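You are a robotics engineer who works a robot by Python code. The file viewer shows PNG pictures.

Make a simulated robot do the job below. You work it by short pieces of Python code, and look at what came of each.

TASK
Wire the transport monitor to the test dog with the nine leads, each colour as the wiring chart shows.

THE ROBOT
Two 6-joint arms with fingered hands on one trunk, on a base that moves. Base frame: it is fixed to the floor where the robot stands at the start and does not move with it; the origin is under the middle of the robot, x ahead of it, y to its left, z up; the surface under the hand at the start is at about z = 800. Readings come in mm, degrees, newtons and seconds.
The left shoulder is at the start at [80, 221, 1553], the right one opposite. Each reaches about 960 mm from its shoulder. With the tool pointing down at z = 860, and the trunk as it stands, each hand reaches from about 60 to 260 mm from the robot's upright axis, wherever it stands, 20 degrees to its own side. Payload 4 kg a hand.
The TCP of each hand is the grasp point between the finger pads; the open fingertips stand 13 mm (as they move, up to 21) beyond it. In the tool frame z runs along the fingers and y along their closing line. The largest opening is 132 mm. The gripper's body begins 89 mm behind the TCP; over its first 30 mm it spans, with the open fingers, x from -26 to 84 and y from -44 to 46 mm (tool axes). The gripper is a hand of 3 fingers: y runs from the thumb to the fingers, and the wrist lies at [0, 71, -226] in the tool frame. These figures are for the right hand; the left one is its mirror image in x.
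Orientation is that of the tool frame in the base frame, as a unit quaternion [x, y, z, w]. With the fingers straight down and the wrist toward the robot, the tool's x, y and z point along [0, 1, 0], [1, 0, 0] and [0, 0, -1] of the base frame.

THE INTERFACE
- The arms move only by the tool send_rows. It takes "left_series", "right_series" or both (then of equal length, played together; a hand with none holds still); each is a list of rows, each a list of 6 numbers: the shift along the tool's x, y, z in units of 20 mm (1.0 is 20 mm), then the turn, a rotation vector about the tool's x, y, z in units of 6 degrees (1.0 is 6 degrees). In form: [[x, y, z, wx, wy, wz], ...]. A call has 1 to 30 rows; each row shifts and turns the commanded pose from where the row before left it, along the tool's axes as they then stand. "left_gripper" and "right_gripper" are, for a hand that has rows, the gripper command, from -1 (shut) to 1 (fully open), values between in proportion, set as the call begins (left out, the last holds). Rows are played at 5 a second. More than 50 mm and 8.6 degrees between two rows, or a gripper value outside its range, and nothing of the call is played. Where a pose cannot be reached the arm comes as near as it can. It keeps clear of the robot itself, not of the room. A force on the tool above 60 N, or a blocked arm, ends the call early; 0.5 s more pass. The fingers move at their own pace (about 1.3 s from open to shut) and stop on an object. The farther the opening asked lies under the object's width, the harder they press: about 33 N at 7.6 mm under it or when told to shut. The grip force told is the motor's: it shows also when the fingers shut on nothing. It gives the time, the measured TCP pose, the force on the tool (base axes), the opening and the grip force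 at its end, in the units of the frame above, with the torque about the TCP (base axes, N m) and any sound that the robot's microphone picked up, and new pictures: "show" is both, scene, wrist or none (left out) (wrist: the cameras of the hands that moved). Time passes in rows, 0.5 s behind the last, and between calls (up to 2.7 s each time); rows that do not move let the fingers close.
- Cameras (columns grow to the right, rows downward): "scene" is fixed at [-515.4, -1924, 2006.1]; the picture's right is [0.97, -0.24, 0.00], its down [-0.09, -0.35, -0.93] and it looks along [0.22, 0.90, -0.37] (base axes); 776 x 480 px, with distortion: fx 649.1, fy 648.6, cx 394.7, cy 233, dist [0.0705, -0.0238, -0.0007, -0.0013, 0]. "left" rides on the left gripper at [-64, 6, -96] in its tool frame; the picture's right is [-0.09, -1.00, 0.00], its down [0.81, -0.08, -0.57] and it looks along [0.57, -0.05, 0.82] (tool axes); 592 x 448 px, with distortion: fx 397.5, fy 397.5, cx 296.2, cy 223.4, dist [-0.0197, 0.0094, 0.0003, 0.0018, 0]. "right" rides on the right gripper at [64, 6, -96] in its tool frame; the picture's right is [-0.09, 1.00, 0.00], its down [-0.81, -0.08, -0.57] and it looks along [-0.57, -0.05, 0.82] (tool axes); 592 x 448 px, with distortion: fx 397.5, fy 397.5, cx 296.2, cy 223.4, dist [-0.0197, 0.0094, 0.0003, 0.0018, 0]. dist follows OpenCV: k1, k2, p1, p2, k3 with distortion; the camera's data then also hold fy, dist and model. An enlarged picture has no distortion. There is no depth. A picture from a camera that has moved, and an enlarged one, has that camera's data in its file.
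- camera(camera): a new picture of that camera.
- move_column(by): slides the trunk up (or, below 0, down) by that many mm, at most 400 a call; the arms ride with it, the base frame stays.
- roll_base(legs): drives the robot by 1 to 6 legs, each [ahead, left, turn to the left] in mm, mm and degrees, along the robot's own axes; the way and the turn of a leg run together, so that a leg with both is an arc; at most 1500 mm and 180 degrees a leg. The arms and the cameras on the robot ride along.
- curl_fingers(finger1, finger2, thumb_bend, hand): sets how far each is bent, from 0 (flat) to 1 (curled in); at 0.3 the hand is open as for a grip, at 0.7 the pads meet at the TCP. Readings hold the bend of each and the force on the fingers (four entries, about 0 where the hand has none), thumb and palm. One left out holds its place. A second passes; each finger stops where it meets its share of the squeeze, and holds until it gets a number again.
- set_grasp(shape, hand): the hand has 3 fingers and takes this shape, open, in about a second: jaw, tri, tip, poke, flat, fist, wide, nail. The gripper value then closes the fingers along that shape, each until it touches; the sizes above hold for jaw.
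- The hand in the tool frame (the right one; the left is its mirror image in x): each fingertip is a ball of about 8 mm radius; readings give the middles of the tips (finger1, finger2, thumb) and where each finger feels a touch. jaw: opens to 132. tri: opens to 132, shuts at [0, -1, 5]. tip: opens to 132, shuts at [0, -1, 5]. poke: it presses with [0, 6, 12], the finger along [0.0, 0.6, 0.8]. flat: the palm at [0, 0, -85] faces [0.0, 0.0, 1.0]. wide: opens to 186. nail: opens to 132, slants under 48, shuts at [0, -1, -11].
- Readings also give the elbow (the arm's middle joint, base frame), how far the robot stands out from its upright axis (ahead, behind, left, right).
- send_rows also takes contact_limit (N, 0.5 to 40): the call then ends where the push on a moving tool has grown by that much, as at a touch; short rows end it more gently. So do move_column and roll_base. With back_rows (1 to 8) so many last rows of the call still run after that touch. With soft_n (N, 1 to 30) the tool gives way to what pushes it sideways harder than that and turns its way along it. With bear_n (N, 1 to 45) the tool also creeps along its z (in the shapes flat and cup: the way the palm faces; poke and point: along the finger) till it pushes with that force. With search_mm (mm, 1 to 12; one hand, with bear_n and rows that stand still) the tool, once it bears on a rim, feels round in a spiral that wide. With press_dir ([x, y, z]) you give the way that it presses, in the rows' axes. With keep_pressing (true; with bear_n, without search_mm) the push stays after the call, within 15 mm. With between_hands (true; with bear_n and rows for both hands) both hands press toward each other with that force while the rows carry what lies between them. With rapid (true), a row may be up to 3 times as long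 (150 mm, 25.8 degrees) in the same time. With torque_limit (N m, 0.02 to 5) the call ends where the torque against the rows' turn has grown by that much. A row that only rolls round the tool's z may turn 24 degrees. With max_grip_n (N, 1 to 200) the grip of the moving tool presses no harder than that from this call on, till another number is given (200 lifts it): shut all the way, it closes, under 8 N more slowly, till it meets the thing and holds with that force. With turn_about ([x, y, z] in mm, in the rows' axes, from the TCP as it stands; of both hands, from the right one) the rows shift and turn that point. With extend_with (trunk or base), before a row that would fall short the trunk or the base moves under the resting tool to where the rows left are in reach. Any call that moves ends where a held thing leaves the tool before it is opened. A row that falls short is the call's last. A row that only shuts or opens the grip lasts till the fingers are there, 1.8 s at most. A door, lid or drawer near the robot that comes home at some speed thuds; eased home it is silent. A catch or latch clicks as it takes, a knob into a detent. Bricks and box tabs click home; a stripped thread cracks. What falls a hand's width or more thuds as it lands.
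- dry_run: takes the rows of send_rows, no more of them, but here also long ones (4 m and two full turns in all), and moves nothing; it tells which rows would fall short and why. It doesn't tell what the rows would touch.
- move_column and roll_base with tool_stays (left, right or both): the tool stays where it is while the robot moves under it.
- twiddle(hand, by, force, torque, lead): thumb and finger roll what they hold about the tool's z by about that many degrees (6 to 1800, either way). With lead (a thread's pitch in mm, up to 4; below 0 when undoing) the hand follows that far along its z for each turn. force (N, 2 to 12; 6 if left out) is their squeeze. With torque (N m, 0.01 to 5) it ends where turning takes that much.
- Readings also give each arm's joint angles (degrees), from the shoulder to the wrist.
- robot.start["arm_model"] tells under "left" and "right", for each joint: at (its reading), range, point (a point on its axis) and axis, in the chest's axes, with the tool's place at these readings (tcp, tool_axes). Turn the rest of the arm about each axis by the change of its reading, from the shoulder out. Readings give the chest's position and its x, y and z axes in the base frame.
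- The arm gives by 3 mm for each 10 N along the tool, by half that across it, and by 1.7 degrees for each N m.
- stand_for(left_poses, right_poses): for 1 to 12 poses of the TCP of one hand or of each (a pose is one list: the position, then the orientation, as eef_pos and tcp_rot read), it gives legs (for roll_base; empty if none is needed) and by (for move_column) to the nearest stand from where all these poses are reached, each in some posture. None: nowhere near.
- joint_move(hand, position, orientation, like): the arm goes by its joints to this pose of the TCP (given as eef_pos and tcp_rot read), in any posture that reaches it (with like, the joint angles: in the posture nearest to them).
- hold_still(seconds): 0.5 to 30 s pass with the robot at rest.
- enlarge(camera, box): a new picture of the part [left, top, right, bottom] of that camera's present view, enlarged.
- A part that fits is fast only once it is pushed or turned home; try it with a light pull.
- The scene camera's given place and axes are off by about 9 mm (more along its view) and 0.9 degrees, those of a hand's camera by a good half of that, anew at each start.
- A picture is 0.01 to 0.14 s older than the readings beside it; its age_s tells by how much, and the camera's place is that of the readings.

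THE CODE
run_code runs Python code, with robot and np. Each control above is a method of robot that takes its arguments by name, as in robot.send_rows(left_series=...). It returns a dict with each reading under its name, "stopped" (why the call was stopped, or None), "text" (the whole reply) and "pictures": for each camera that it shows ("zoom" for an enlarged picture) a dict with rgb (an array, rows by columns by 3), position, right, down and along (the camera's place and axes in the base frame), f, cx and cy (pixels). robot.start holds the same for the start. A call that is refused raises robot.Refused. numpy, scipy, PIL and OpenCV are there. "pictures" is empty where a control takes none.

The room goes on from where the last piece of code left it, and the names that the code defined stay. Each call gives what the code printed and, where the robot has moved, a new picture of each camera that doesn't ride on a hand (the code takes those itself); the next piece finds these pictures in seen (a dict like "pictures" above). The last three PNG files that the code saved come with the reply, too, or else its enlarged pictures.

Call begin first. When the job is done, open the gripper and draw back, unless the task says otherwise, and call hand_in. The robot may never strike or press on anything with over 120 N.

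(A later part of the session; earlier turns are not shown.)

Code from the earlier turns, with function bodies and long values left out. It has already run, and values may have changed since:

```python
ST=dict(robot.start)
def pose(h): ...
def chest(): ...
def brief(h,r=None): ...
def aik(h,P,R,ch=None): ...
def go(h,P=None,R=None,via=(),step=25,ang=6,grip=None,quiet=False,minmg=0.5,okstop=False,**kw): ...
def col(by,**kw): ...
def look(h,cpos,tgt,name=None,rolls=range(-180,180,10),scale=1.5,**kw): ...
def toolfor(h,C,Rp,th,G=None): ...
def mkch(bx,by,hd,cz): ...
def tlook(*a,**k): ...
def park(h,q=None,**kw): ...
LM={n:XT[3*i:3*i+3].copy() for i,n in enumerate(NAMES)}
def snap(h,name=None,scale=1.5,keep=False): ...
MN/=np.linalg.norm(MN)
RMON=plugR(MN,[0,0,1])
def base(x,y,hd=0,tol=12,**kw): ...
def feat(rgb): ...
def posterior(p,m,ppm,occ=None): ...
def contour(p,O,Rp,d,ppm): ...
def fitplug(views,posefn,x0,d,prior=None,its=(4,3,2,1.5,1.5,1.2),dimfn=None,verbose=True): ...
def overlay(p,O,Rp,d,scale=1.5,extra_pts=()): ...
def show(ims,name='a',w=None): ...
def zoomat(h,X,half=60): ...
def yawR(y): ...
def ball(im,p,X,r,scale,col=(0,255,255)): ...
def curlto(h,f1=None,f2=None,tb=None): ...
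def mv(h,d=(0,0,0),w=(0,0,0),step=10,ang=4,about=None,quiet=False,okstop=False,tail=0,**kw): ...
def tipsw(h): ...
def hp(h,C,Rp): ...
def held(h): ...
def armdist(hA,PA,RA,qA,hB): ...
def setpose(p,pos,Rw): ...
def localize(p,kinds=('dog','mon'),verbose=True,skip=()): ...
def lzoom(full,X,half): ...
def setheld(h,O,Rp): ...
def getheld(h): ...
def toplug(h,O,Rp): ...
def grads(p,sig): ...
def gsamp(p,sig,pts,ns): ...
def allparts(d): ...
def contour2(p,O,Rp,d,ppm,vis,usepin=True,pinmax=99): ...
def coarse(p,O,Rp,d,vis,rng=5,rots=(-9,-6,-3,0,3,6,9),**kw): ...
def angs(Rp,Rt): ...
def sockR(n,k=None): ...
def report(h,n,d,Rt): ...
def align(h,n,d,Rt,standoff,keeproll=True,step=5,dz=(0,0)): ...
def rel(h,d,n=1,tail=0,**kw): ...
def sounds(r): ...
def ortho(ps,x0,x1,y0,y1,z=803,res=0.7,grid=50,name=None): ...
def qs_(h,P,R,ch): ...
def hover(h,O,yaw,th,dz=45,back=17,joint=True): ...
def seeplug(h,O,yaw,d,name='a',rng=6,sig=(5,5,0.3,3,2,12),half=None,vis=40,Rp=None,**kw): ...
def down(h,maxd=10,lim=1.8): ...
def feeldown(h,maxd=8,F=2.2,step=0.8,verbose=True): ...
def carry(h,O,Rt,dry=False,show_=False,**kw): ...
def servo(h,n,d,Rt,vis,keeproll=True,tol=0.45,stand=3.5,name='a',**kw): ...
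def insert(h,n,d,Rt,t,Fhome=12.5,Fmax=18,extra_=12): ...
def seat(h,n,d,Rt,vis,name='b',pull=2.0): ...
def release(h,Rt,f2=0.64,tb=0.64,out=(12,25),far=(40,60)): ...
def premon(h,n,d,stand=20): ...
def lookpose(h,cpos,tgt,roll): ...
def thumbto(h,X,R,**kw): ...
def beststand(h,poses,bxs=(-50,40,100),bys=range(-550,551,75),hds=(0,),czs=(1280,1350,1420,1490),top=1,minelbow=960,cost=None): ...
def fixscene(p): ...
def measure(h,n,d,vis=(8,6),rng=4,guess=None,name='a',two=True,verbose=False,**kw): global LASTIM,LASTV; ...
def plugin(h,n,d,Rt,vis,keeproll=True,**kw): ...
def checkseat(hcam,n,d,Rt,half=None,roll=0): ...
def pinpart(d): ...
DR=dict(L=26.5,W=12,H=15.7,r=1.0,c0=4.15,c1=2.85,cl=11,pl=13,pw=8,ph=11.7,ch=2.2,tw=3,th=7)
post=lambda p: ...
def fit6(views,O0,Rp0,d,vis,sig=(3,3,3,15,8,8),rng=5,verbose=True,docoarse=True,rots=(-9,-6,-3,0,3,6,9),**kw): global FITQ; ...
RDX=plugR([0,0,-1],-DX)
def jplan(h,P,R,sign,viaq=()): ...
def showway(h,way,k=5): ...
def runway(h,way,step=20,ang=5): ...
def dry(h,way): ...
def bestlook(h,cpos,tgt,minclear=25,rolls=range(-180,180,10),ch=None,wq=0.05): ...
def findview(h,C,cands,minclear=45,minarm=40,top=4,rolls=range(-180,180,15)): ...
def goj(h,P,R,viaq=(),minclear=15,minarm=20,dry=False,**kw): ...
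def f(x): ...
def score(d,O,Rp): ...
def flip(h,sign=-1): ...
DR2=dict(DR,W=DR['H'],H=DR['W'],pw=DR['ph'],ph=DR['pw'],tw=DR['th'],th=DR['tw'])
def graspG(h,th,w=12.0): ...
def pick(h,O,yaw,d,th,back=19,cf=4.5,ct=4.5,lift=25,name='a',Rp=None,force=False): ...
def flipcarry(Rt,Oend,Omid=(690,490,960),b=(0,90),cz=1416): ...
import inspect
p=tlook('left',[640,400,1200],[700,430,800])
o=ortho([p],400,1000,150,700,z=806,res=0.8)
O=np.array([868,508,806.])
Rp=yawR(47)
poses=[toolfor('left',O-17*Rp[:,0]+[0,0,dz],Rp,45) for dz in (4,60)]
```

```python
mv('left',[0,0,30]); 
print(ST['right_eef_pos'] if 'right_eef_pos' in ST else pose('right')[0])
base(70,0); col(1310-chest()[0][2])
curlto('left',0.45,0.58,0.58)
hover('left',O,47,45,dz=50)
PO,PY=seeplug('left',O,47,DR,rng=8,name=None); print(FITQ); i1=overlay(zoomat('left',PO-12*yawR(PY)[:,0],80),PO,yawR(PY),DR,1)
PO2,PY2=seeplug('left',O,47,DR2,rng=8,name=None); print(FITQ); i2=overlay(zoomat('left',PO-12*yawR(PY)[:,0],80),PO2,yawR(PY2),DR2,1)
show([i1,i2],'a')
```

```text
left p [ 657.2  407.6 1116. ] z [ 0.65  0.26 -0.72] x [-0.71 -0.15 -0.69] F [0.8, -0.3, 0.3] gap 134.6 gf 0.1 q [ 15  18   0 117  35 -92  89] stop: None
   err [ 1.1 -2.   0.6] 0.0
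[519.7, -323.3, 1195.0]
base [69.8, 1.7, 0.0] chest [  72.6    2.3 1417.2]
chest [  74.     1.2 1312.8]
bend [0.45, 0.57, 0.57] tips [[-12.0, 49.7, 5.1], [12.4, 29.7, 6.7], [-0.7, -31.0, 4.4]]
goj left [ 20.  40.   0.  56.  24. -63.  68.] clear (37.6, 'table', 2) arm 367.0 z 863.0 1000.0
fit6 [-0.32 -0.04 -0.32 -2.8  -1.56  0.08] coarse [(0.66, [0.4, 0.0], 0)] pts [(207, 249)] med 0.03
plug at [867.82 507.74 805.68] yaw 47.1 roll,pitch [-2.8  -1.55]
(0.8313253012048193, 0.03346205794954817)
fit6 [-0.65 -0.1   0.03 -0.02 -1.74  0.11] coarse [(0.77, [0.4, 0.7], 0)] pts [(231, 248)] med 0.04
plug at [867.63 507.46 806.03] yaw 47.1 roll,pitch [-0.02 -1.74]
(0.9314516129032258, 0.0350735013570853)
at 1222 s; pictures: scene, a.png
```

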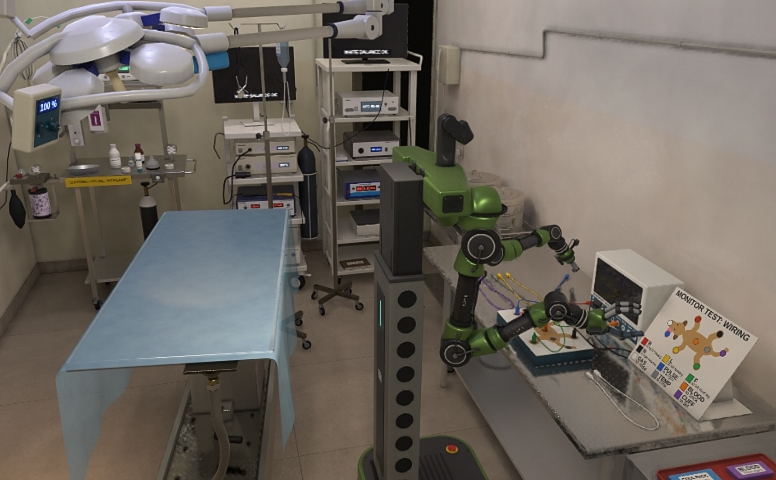

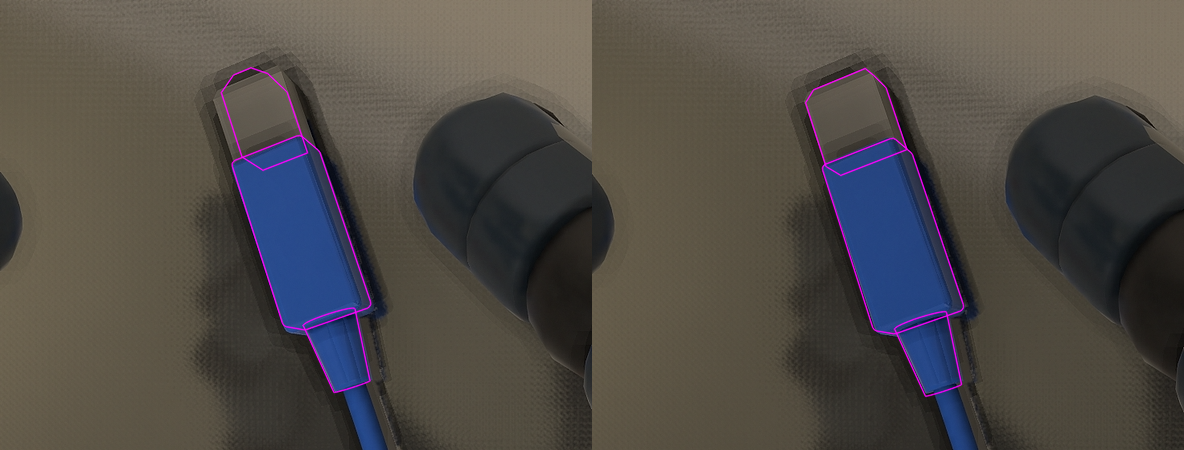

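```python
pick('left',PO2,PY2,DR2,45)
```

```text
bend [1.0, 0.64, 0.67] tips [[-12.8, -22.6, -43.8], [12.0, 18.1, 5.2], [-0.5, -14.3, 4.7]]
feel 5 Fz 5.36 tips z [814.64 811.1 ] ff [0.0, 0.1, 0.0, 0.0, 5.9, 0.0] [None, None, [5.5, -16.4, 14.6]]
closed [[12.0, 11.4, 3.9], [0.6, -9.5, 4.6]] 14.7
lifted ff [0.0, 14.6, 0.1, 0.0, 14.4, 0.1] [[12.0, 10.0, 3.8], [0.6, -9.5, 4.6]] F [-0.2, -0.09, -0.08]
face rel pinch [18.04 -0.72 -4.43] [-2.71  1.62  1.12]
at 1236 s; pictures: scene, a.png
```

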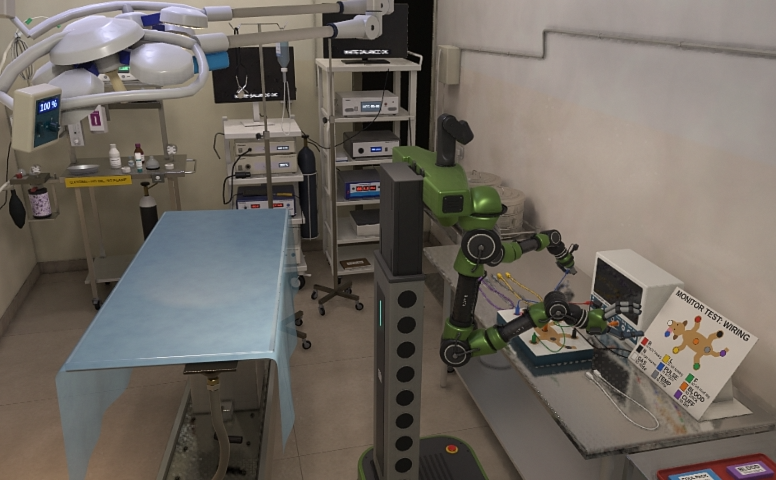

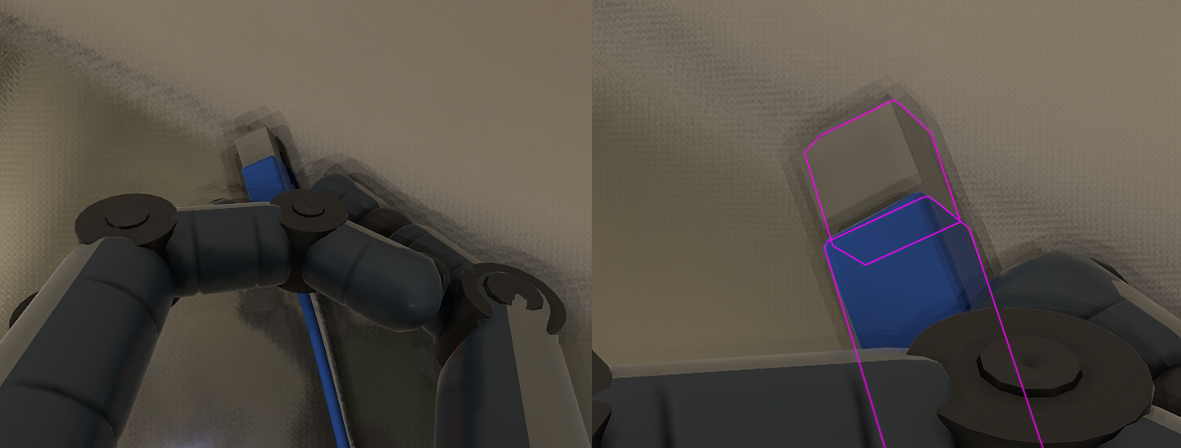

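```python
h='left'; O,Rp=getheld(h)
go(h,*toplug(h,[760,330,965],yawR(25)),via=[toplug(h,O+[-15,-15,70],Rp)],step=15,ang=3,quiet=True)
col(1353-chest()[0][2],tool_stays=h); base(40,-80,tool_stays=h)
go(h,*toplug(h,[720,30,975],yawR(0)),via=[toplug(h,[725,200,975],yawR(10))],step=15,ang=3,quiet=True); brief(h)
C=LM['PULSE']-MN*25
o=findview('right',C,[[x,LM['PULSE'][1]+dy,z] for x in (660,690) for dy in (-280,-320) for z in (1010,1040)],top=5)
snap(h,'a');
```

```text
chest [  72.6    1.4 1350.2]
base [41.2, -80.5, 0.0] chest [  44.4  -80.5 1350.3]
left p [701.2  23.  986.5] z [ 0.73  0.02 -0.68] x [-0.59  0.53 -0.61] F [-0.6, -0.3, -0.4] gap 35.8 gf 15.0 q [ -8  16   0 109  29 -97  64] stop: None
(4.0, [660, -261, 1040], 15, 50, (45.8, 'chart2', 0), 111, [5, 5, 0, 92, 104, -65, 49])
(3.7, [660, -301, 1040], 30, 50, (58.0, 'chart2', 0), 153, [8, 3, 0, 97, 102, -58, 67])
(3.6, [660, -301, 1010], 30, 53, (51.0, 'chart2', 0), 149, [9, 4, 0, 89, 111, -62, 55])
(3.3, [660, -261, 1010], 30, 55, (48.8, 'chart2', 0), 113, [3, 3, 0, 91, 109, -55, 52])
(2.3, [690, -301, 1040], 45, 46, (53.4, 'chart2', 0), 168, [5, 7, 0, 101, 81, -47, 101])
at 1249 s; pictures: scene, a.png
```

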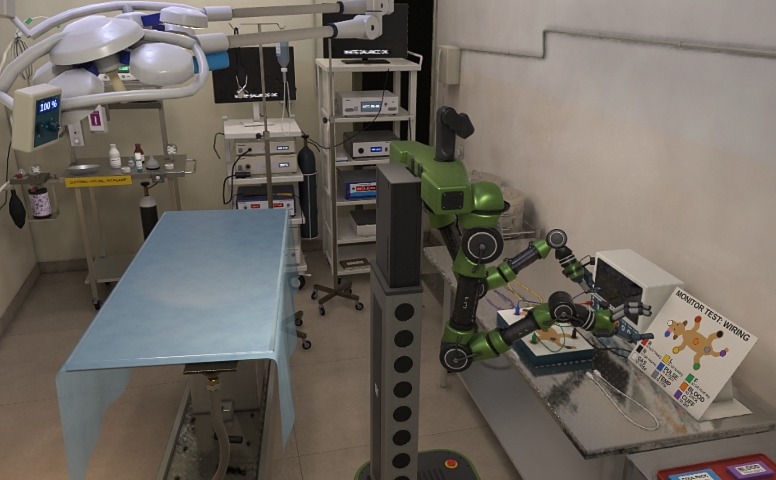

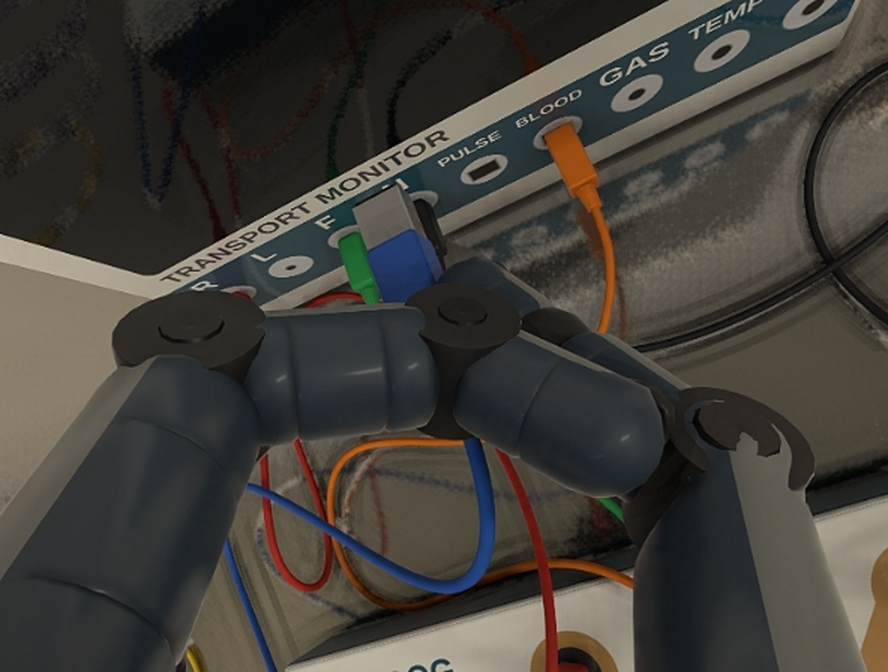

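```python
p=look('right',[660,-301,1040],C,rolls=range(15,40,5))
premon('left','PULSE',DR2)
show([snap('right')['rgb'],snap('left')['rgb']],'b')
measure('left','PULSE',DR2,vis=(8,6),rng=6); print(FITQ); report('left','PULSE',DR2,RMON)
```

```text
roll 25 P [ 695.32 -206.36  983.92]
goj right [  9.   4.   0.  95. 104. -62.  61.] clear (54.9, 'chart2', 0) arm 151.0 z 976.0 1118.0
left p [741.7  15.6 858. ] z [ 0.73  0.03 -0.69] x [-0.6   0.52 -0.61] F [0.2, -0.1, 0.4] gap 35.7 gf 15.1 q [ -8  16   0  87  29 -77  54] stop: None
 left loc [1.1 0.5 0.9] right loc [-0.1 -0.3  0.4]
(0.900990099009901, 0.04968058221649468)
tip rel PULSE (axial,lat,up) [-19.26   3.11  -2.58] roll,pitch,yaw [ 1.58 -0.92  2.62]
at 1258 s; pictures: scene, b.png, a.png
```

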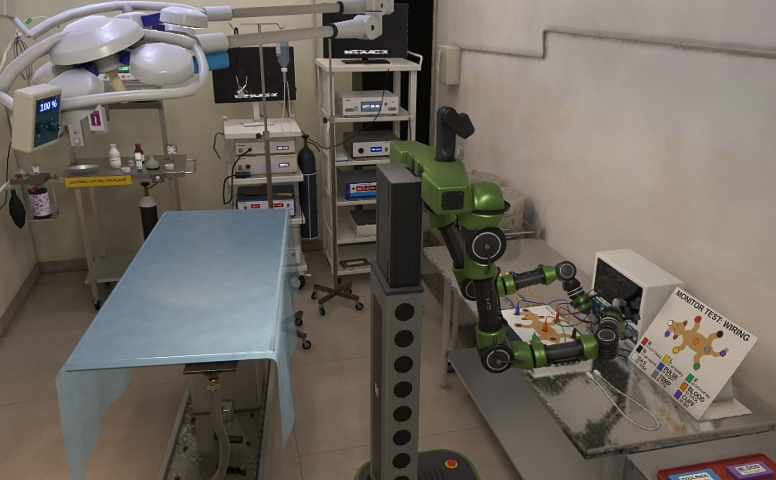

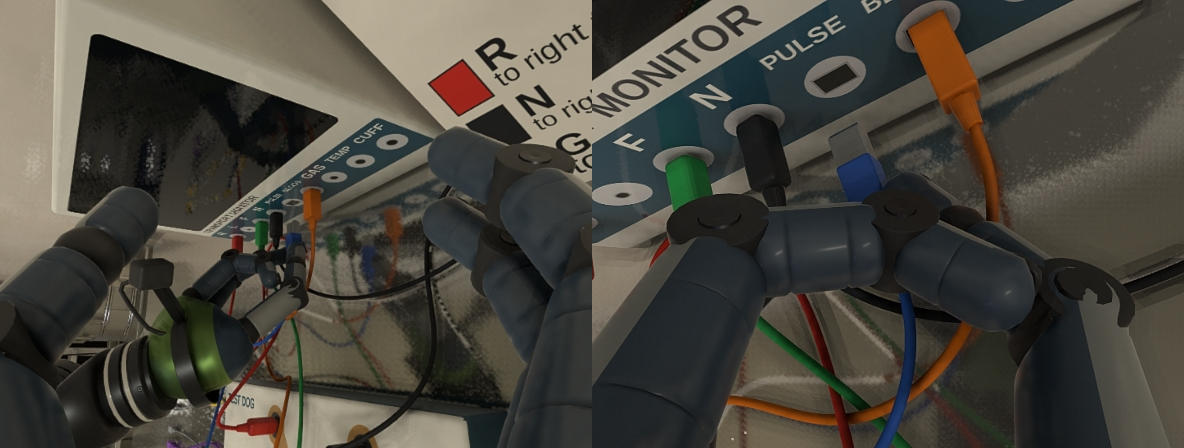

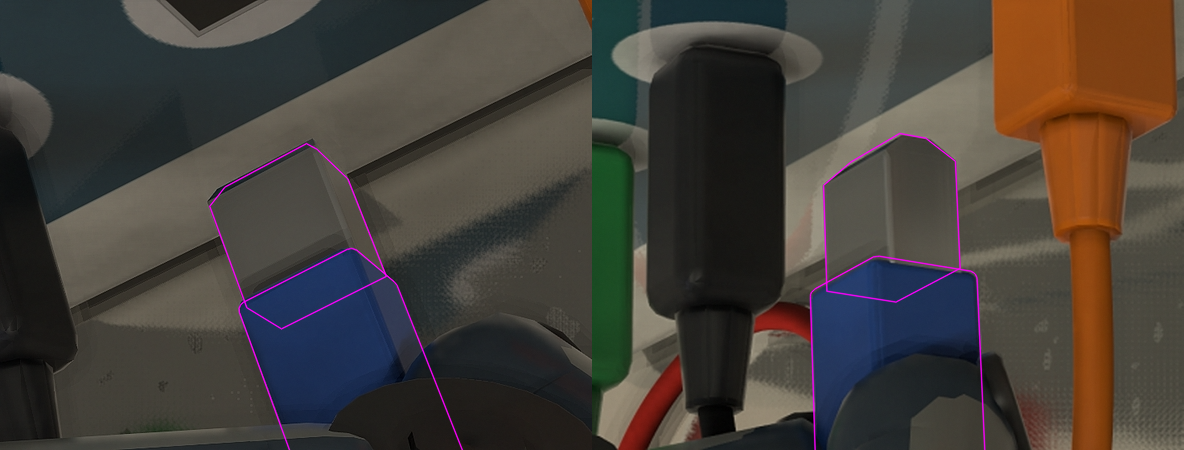

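```python
t=servo('left','PULSE',DR2,RMON,(8,6),keeproll=False,name='a'); print(FITQ, ST['left_finger forces'])
```

```text
left loc [0. 0. 0.] right loc [-0.1 -0.4  0.5]
tip rel PULSE (axial,lat,up) [-3.72  0.64  0.21] roll,pitch,yaw [-0.24 -0.65  0.37]
(0.8960396039603961, 0.04587426424576463) [0.0, 14.9, 0.0, 0.0, 14.9, 0.0]
at 1260 s; pictures: scene, a.png
```

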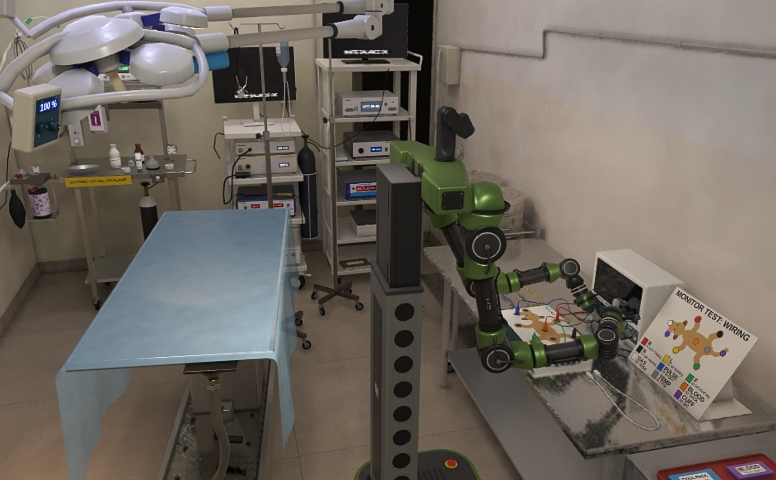

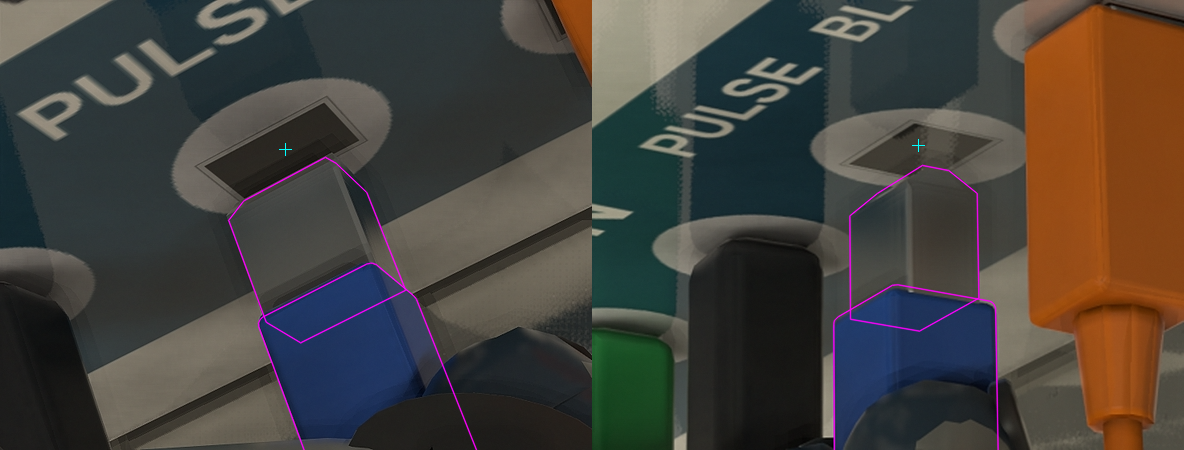

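```python
insert('left','PULSE',DR2,RMON,t); g=seat('left','PULSE',DR2,RMON,(8,6),name='a'); print(ST['left_finger forces'])
```

```text
0.0:0.3 1.5:1.0 3.0:2.4 4.5:3.0 6.0:4.0 7.5:3.6 9.0:4.9 10.5:6.9 12.0:7.9(0,2) 13.5:9.8 15.0:12.0(1,2) 16.5:9.8['heard: snap'] 18.0:10.9 19.5:14.4(2,2) snapped True
pull -3.4 -2.1 -0.3 2.0 4.3
 left loc [1.3 0.4 0.3] right loc [-0.2  0.  -0. ]
face rel socket [-0.77 -0.56 -0.01] [1.94 0.12 1.26]
[0.0, 14.7, 0.0, 0.1, 14.2, 0.0]
at 1276 s; pictures: scene, a.png
```

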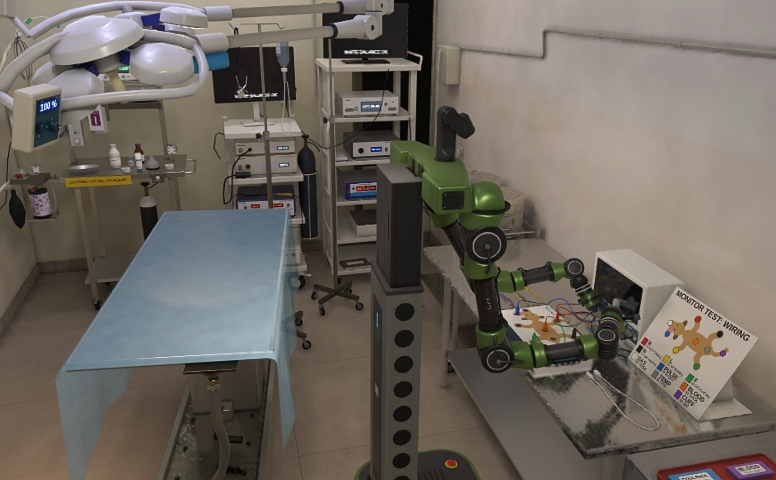

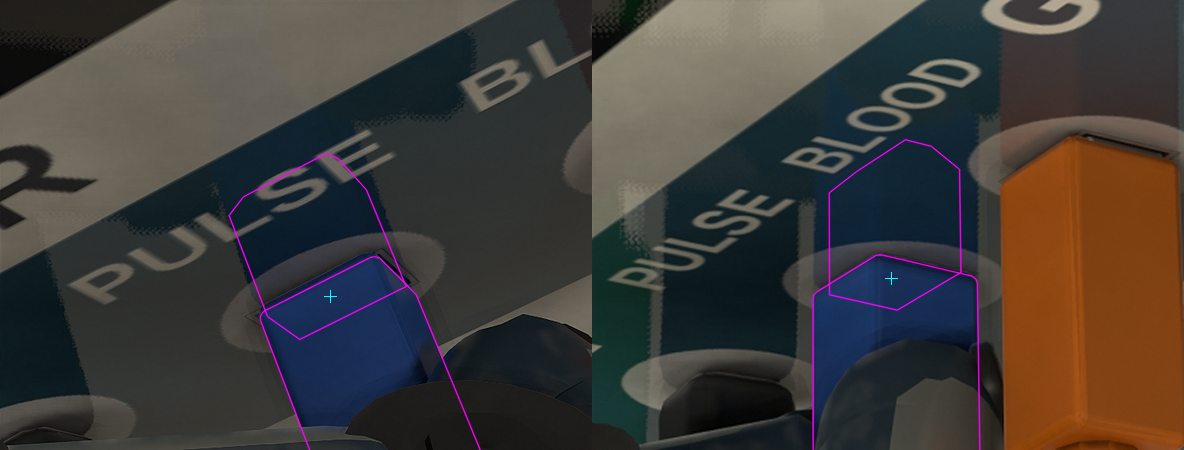

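```python
release('left',RMON,f2=0.655,tb=0.665,out=(12,25),far=(40,90))
a,b=checkseat('right','PULSE',DR2,RMON); show([a,b],'a')
```

```text
released F [0.16, 1.03, 0.11] [0.0, 0.0, 0.1, 0.0, 0.4, 0.0]
F [0.2, 0.5, 0.4] []
F [0.4, -0.4, -0.1] []
PULSE face rel socket [-0.95 -0.13 -0.18] [ 1.13 -0.8  -1.3 ]
at 1281 s; pictures: scene, a.png
```

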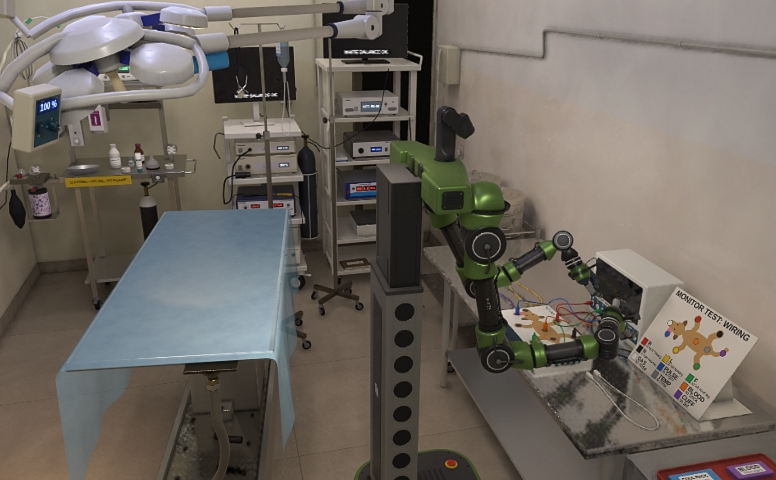

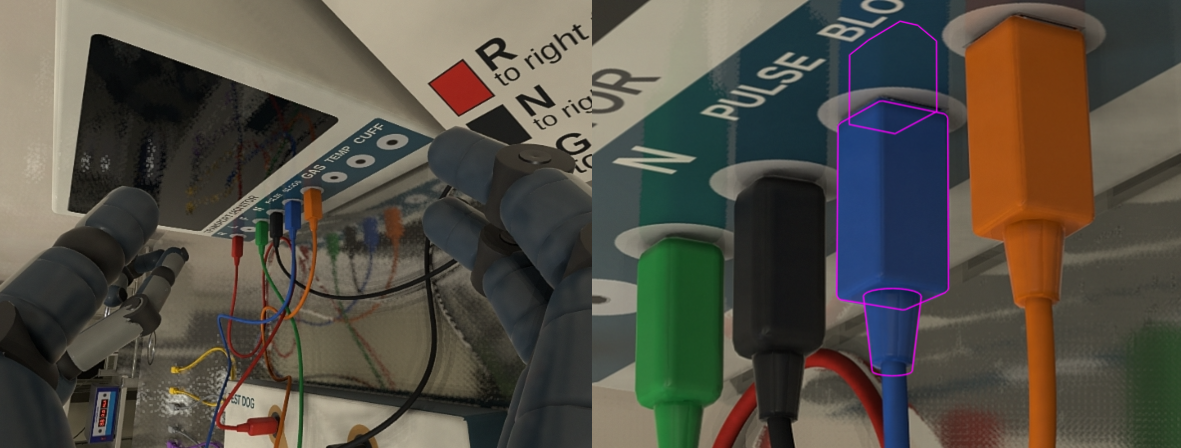

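```python
mv('right',[-30,-20,50]); park('right')
mv('left',[-20,0,50]); curlto('left',0.3,0.3,0.3)
col(1416-chest()[0][2])
p1=tlook('left',[560,60,1250],[600,20,830])
p2=tlook('left',[500,400,1200],[520,420,800])
o1=ortho([p1],380,830,-250,300,z=846,res=0.7)
o2=ortho([p2],360,700,180,660,z=804,res=0.6)
show([p1['rgb'],p2['rgb']],'a'); show([o1],'b'); show([o2],'c')
```

```text
right p [ 664.1 -227.9 1033. ] z [ 0.79  0.53 -0.32] x [ 0.62 -0.62  0.48] F [-1.0, -0.4, -1.0] gap 84.0 gf 0.1 q [ 13   0   0 108 100 -64  72] stop: None
   err [-1.5  0.3 -0.3] 0.1
goj right [ 20. -14.   0. 140.   0. -62.  20.] clear (104.2, 'chart2', 0) arm 165.0 z 1015.0 1130.0
left p [ 704.3   13.8 1028.3] z [ 0.72 -0.02 -0.7 ] x [-0.59  0.52 -0.62] F [0.2, 0.1, 0.5] gap 37.1 gf 0.1 q [  -8   21    0  111   32 -103   67] stop: None
   err [ 3.8 -1.1  3.3] 0.0
bend [0.31, 0.3, 0.3] tips [[-11.8, 72.5, 6.0], [12.6, 72.7, 4.7], [0.2, -75.2, 3.6]]
chest [  42.8  -82.  1414.8]
roll 0 P [ 572.9    49.1  1135.71]
goj left [  -0.    7.    0.  137.   46. -101.   98.] clear (105.8, 'monitor', 0) arm 304.0 z 1097.0 1136.0
roll -40 P [ 507.29  407.05 1084.91]
goj left [  44.    5.    0.  131.   43. -101.   88.] clear (201.4, 'monitor', 2) arm 308.0 z 1085.0 1134.0
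at 1300 s; pictures: scene, a.png, b.png, c.png
```

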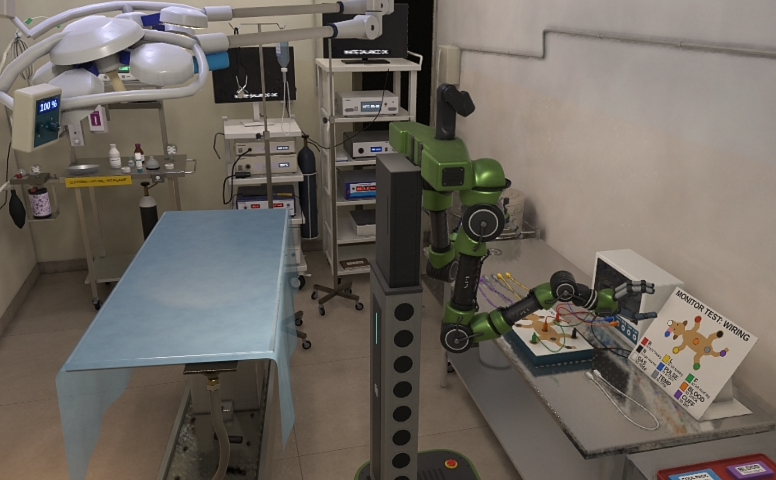

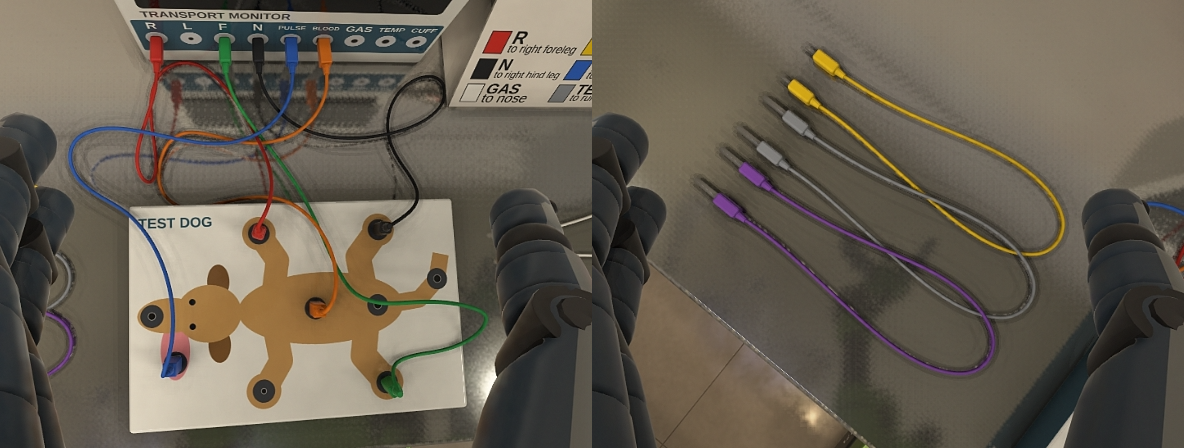

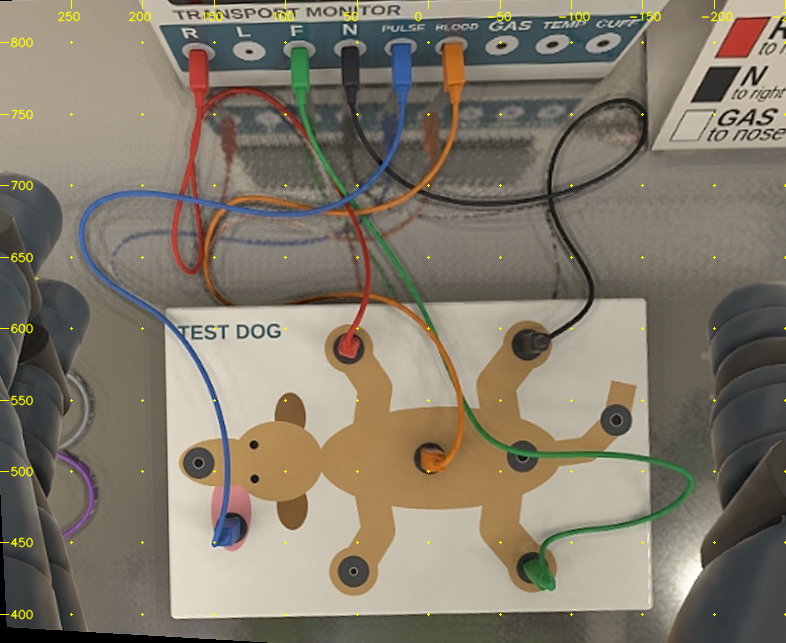

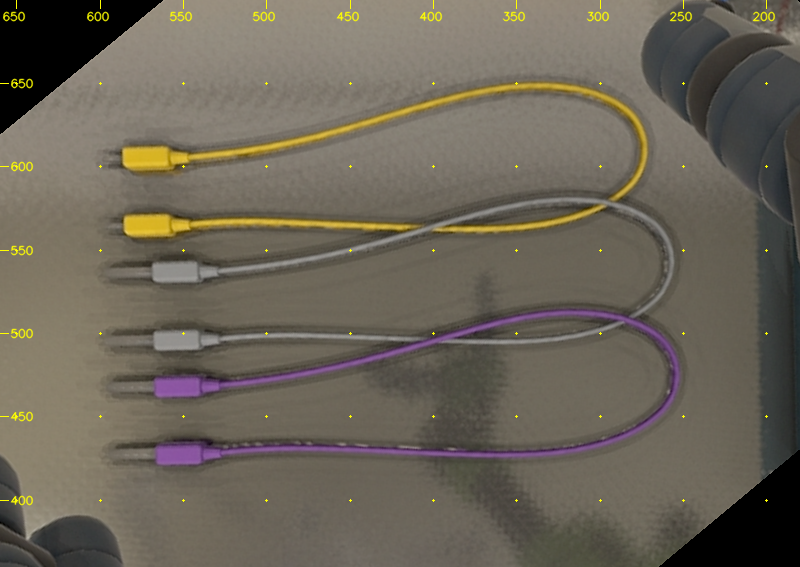

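```python
p=tlook('left',[490,560,1080],[485,565,805])
z=zoomat('left',np.array([485,565,806.]),110)
o=ortho([z],410,560,510,620,z=806,res=0.15,grid=10)
show([z['rgb']],'a'); show([o],'b')
```

```text
roll -60 P [488.9  563.84 964.54]
goj left [ 54.  10.   0. 104.  36. -81.  82.] clear (148.0, 'table', 2) arm 345.0 z 965.0 1073.0
at 1302 s; pictures: scene, a.png, b.png
```

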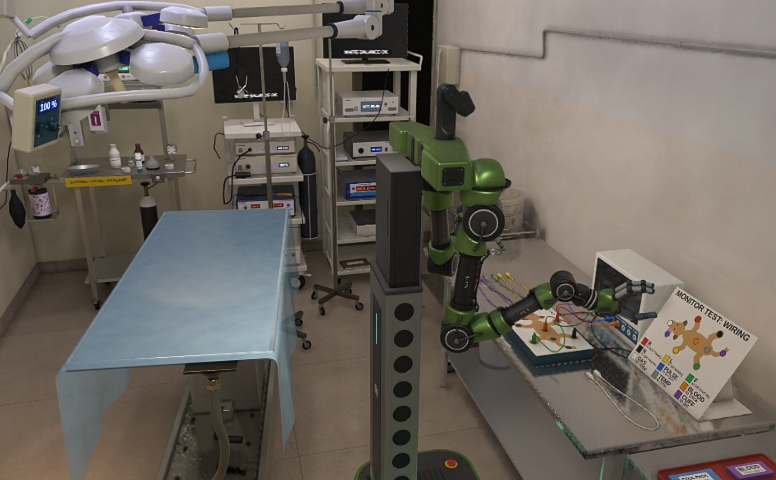

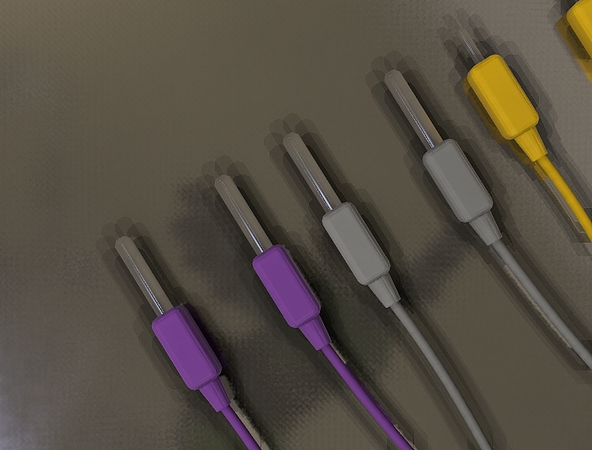

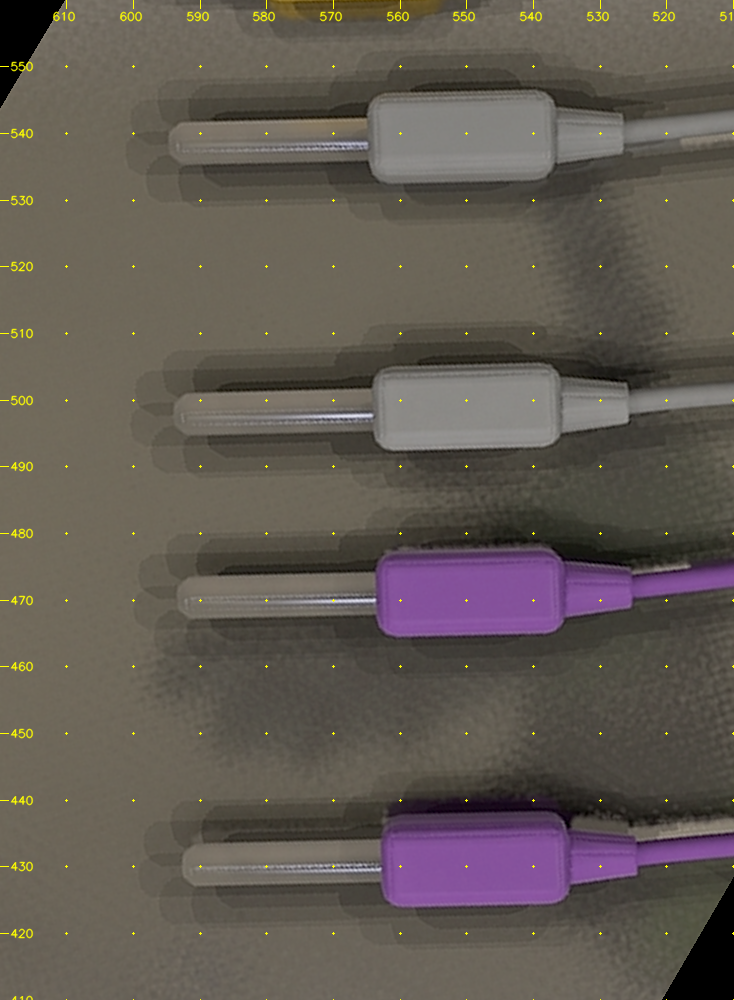

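```python
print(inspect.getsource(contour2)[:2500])
DJ=dict(L=27,W=12.4,H=12.4,r=2,c0=4.15,c1=2.85,cl=11,pl=29.8,pr=3.17)
for O in ([431,562.5,806],[471,563.5,806],[499,564,806],[539.5,564.5,806]):
    O2,R2=fit6([z],np.array(O,float),yawR(90),DJ,40,sig=(5,5,0.3,3,2,12),rng=3,verbose=False); print(O2,angs(R2,yawR(90)),FITQ)
z2=zoomat('left',np.array([450,565,806.]),62)
O2,R2=fit6([z2],np.array([431,562.5,806.]),yawR(90),DJ,40,sig=(5,5,0.3,3,2,12),rng=3,verbose=False)
show([overlay(z2,O2,R2,DJ,1.6)],'a')
O=np.array([431,562.5,806]); Rp=yawR(90)
poses=[toolfor('left',O-17*Rp[:,0]+[0,0,dz],Rp,40) for dz in (4,60)]
print(beststand('left',poses,bxs=(-30,0,40),bys=range(-50,251,50),czs=(1290,1350,1416),top=6))
```

```text
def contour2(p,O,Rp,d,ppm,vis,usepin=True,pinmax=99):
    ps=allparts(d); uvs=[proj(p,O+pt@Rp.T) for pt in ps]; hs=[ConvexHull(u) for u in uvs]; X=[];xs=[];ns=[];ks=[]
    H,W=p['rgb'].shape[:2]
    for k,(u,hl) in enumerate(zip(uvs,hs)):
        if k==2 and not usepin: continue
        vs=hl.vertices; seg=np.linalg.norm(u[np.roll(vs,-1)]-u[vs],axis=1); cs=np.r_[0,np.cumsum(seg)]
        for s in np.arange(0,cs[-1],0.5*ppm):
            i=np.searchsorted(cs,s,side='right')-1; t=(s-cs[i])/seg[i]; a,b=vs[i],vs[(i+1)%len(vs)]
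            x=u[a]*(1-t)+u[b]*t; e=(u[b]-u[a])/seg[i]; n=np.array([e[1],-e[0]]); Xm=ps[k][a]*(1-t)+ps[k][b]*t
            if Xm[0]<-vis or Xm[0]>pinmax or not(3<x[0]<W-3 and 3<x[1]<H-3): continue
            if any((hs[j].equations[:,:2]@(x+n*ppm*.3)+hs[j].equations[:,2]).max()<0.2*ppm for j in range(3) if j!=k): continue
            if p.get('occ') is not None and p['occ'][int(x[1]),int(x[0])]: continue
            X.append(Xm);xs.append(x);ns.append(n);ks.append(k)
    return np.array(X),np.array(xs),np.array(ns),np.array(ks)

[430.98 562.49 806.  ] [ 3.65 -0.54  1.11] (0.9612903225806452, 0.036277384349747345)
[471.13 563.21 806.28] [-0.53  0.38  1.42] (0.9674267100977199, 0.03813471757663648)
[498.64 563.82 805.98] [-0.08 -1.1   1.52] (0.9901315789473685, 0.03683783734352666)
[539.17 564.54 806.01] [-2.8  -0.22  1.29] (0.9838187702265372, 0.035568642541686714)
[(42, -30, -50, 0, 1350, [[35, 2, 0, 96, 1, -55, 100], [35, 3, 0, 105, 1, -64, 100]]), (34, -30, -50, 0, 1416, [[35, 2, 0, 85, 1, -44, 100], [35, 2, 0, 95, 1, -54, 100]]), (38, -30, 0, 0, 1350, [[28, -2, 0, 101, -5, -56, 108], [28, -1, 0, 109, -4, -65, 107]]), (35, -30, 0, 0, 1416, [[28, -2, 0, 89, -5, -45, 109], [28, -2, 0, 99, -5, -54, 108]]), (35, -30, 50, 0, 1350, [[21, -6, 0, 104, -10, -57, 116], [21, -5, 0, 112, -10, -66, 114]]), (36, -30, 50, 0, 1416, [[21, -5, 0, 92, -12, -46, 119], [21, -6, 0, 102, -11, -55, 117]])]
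at 1302 s; pictures: a.png
```

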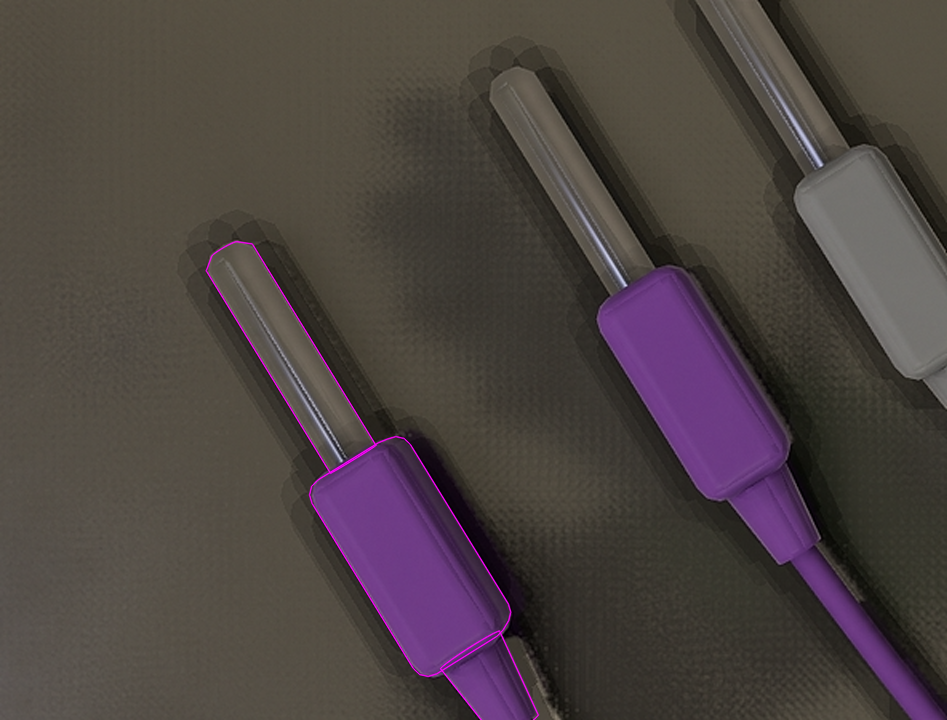

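```python
mv('left',[0,0,30]); base(-20,-50); col(1353-chest()[0][2])
curlto('left',0.45,0.58,0.58)
hover('left',[431,562.5,806],91,40,dz=50)
PO,PY=seeplug('left',[431,562.5,806],91,DJ,rng=8); print(FITQ)
```

```text
left p [489.9 563.7 993.9] z [ 0.27  0.51 -0.82] x [-0.5  -0.65 -0.57] F [-0.4, 0.8, -0.1] gap 134.1 gf 0.1 q [ 54  11   0 108  36 -86  85] stop: None
   err [-0.7  0.5 -1.3] 0.0
base [-22.2, -51.1, 0.2] chest [ -16.   -51.4 1415.8]
chest [ -17.4  -50.4 1351.8]
bend [0.45, 0.56, 0.57] tips [[-11.4, 48.9, 5.1], [11.6, 29.8, 6.1], [0.2, -31.2, 3.7]]
goj left [ 35.   2.   0. 103.  -0. -63. 101.] clear (36.3, 'table', 2) arm 322.0 z 862.0 922.0
fit6 [ 1.28  0.21 -0.42  3.11 -1.14 -0.1 ] coarse [(0.78, [-0.7, -1.4], 0)] pts [(257, 267)] med 0.04
plug at [430.76 563.78 805.58] yaw 90.9 roll,pitch [ 3.12 -1.14]
(0.9625468164794008, 0.03700695925175683)
at 1311 s; pictures: scene, a.png
```

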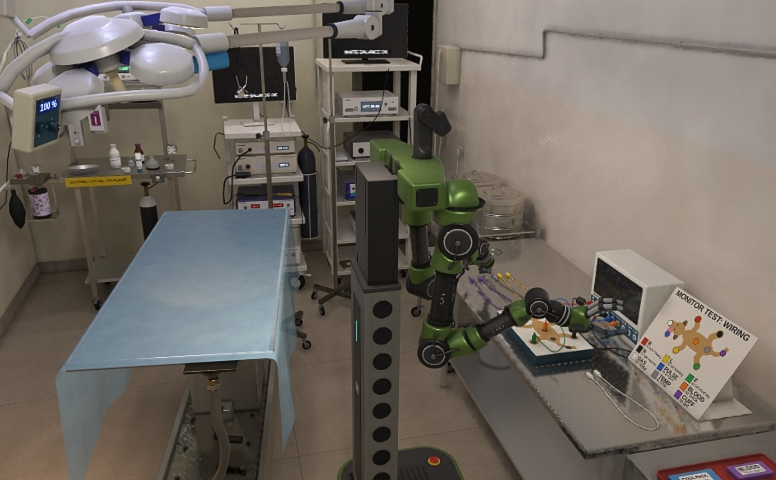

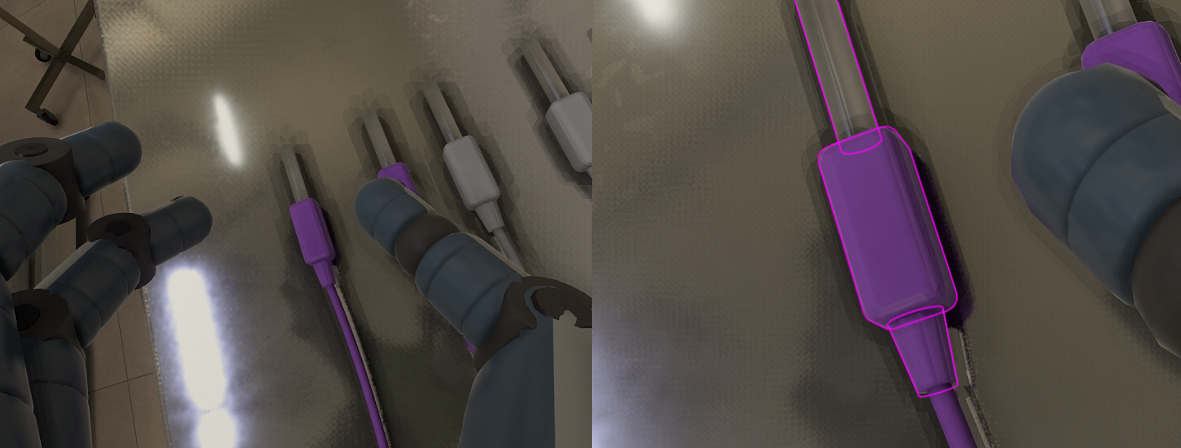

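```python
pick('left',PO,PY,DJ,40)
for n in ('tail','rump'):
    poses=[toplug('left',LM[n]+[0,0,dz],RDX) for dz in (-5,60)]
    for b in [(0,-50),(0,-120),(0,-200),(40,-120),(40,-200),(-30,-200)]:
        ch=mkch(*b,0,1416) if True else None
        try:
            s=[[ (t[0].round().astype(int).tolist(),round(t[1])) for t in aik('left',P,R,ch) if t[0][5]>0][:1] for P,R in poses]
        except Exception as e: s=e
        print(n,b,s)
```

```text
bend [1.0, 0.64, 0.67] tips [[-12.2, -22.6, -42.4], [12.5, 17.9, 6.0], [0.3, -13.5, 4.0]]
feel 6 Fz 6.23 tips z [814.3  812.37] ff [0.0, 0.0, 0.0, 0.0, 6.4, 0.1] [None, None, [4.9, -16.9, 15.3]]
closed [[11.8, 10.7, 3.5], [-0.6, -9.4, 3.8]] 14.2
lifted ff [0.1, 14.1, 0.1, 0.0, 14.2, 0.0] [[11.8, 10.7, 3.5], [-0.6, -9.4, 3.8]] F [-0.1, 0.14, -0.3]
face rel pinch [20.92  0.85 -5.33] [ 1.71 -0.42  4.22]
tail (0, -50) [[([-54, 14, 0, 73, 110, 94, 129], 21)], [([-54, 13, 0, 84, 109, 98, 119], 17)]]
tail (0, -120) [[([-48, 5, 0, 84, 110, 90, 125], 25)], [([-48, 5, 0, 95, 109, 93, 115], 22)]]
tail (0, -200) [[([-40, -4, 0, 94, 110, 82, 121], 33)], [([-40, -4, 0, 105, 111, 86, 111], 29)]]
tail (40, -120) [[([-53, 1, 0, 89, 110, 94, 126], 21)], [([-53, 1, 0, 100, 109, 98, 115], 17)]]
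tail (40, -200) [[([-44, -8, 0, 99, 110, 86, 122], 29)], [([-44, -8, 0, 109, 110, 90, 112], 25)]]
tail (-30, -200) [[([-37, 0, 0, 90, 110, 79, 120], 36)], [([-37, 0, 0, 101, 111, 83, 110], 32)]]
rump (0, -50) [[([-52, 3, 0, 87, 110, 93, 126], 22)], [([-52, 3, 0, 98, 109, 96, 115], 19)]]
rump (0, -120) [[([-44, -5, 0, 95, 110, 86, 122], 29)], [([-44, -5, 0, 106, 110, 90, 112], 25)]]
rump (0, -200) [[([-33, -13, 0, 103, 110, 76, 119], 39)], [([-33, -13, 0, 114, 112, 80, 109], 33)]]
rump (40, -120) [[([-49, -9, 0, 100, 110, 91, 124], 24)], [([-49, -9, 0, 110, 109, 95, 114], 20)]]
rump (40, -200) [[([-38, -18, 0, 107, 110, 80, 122], 35)], [([-38, -18, 0, 118, 111, 84, 111], 29)]]
rump (-30, -200) [[([-30, -9, 0, 99, 111, 73, 118], 42)], [([-30, -9, 0, 110, 113, 77, 107], 37)]]
at 1326 s; pictures: scene, a.png
```

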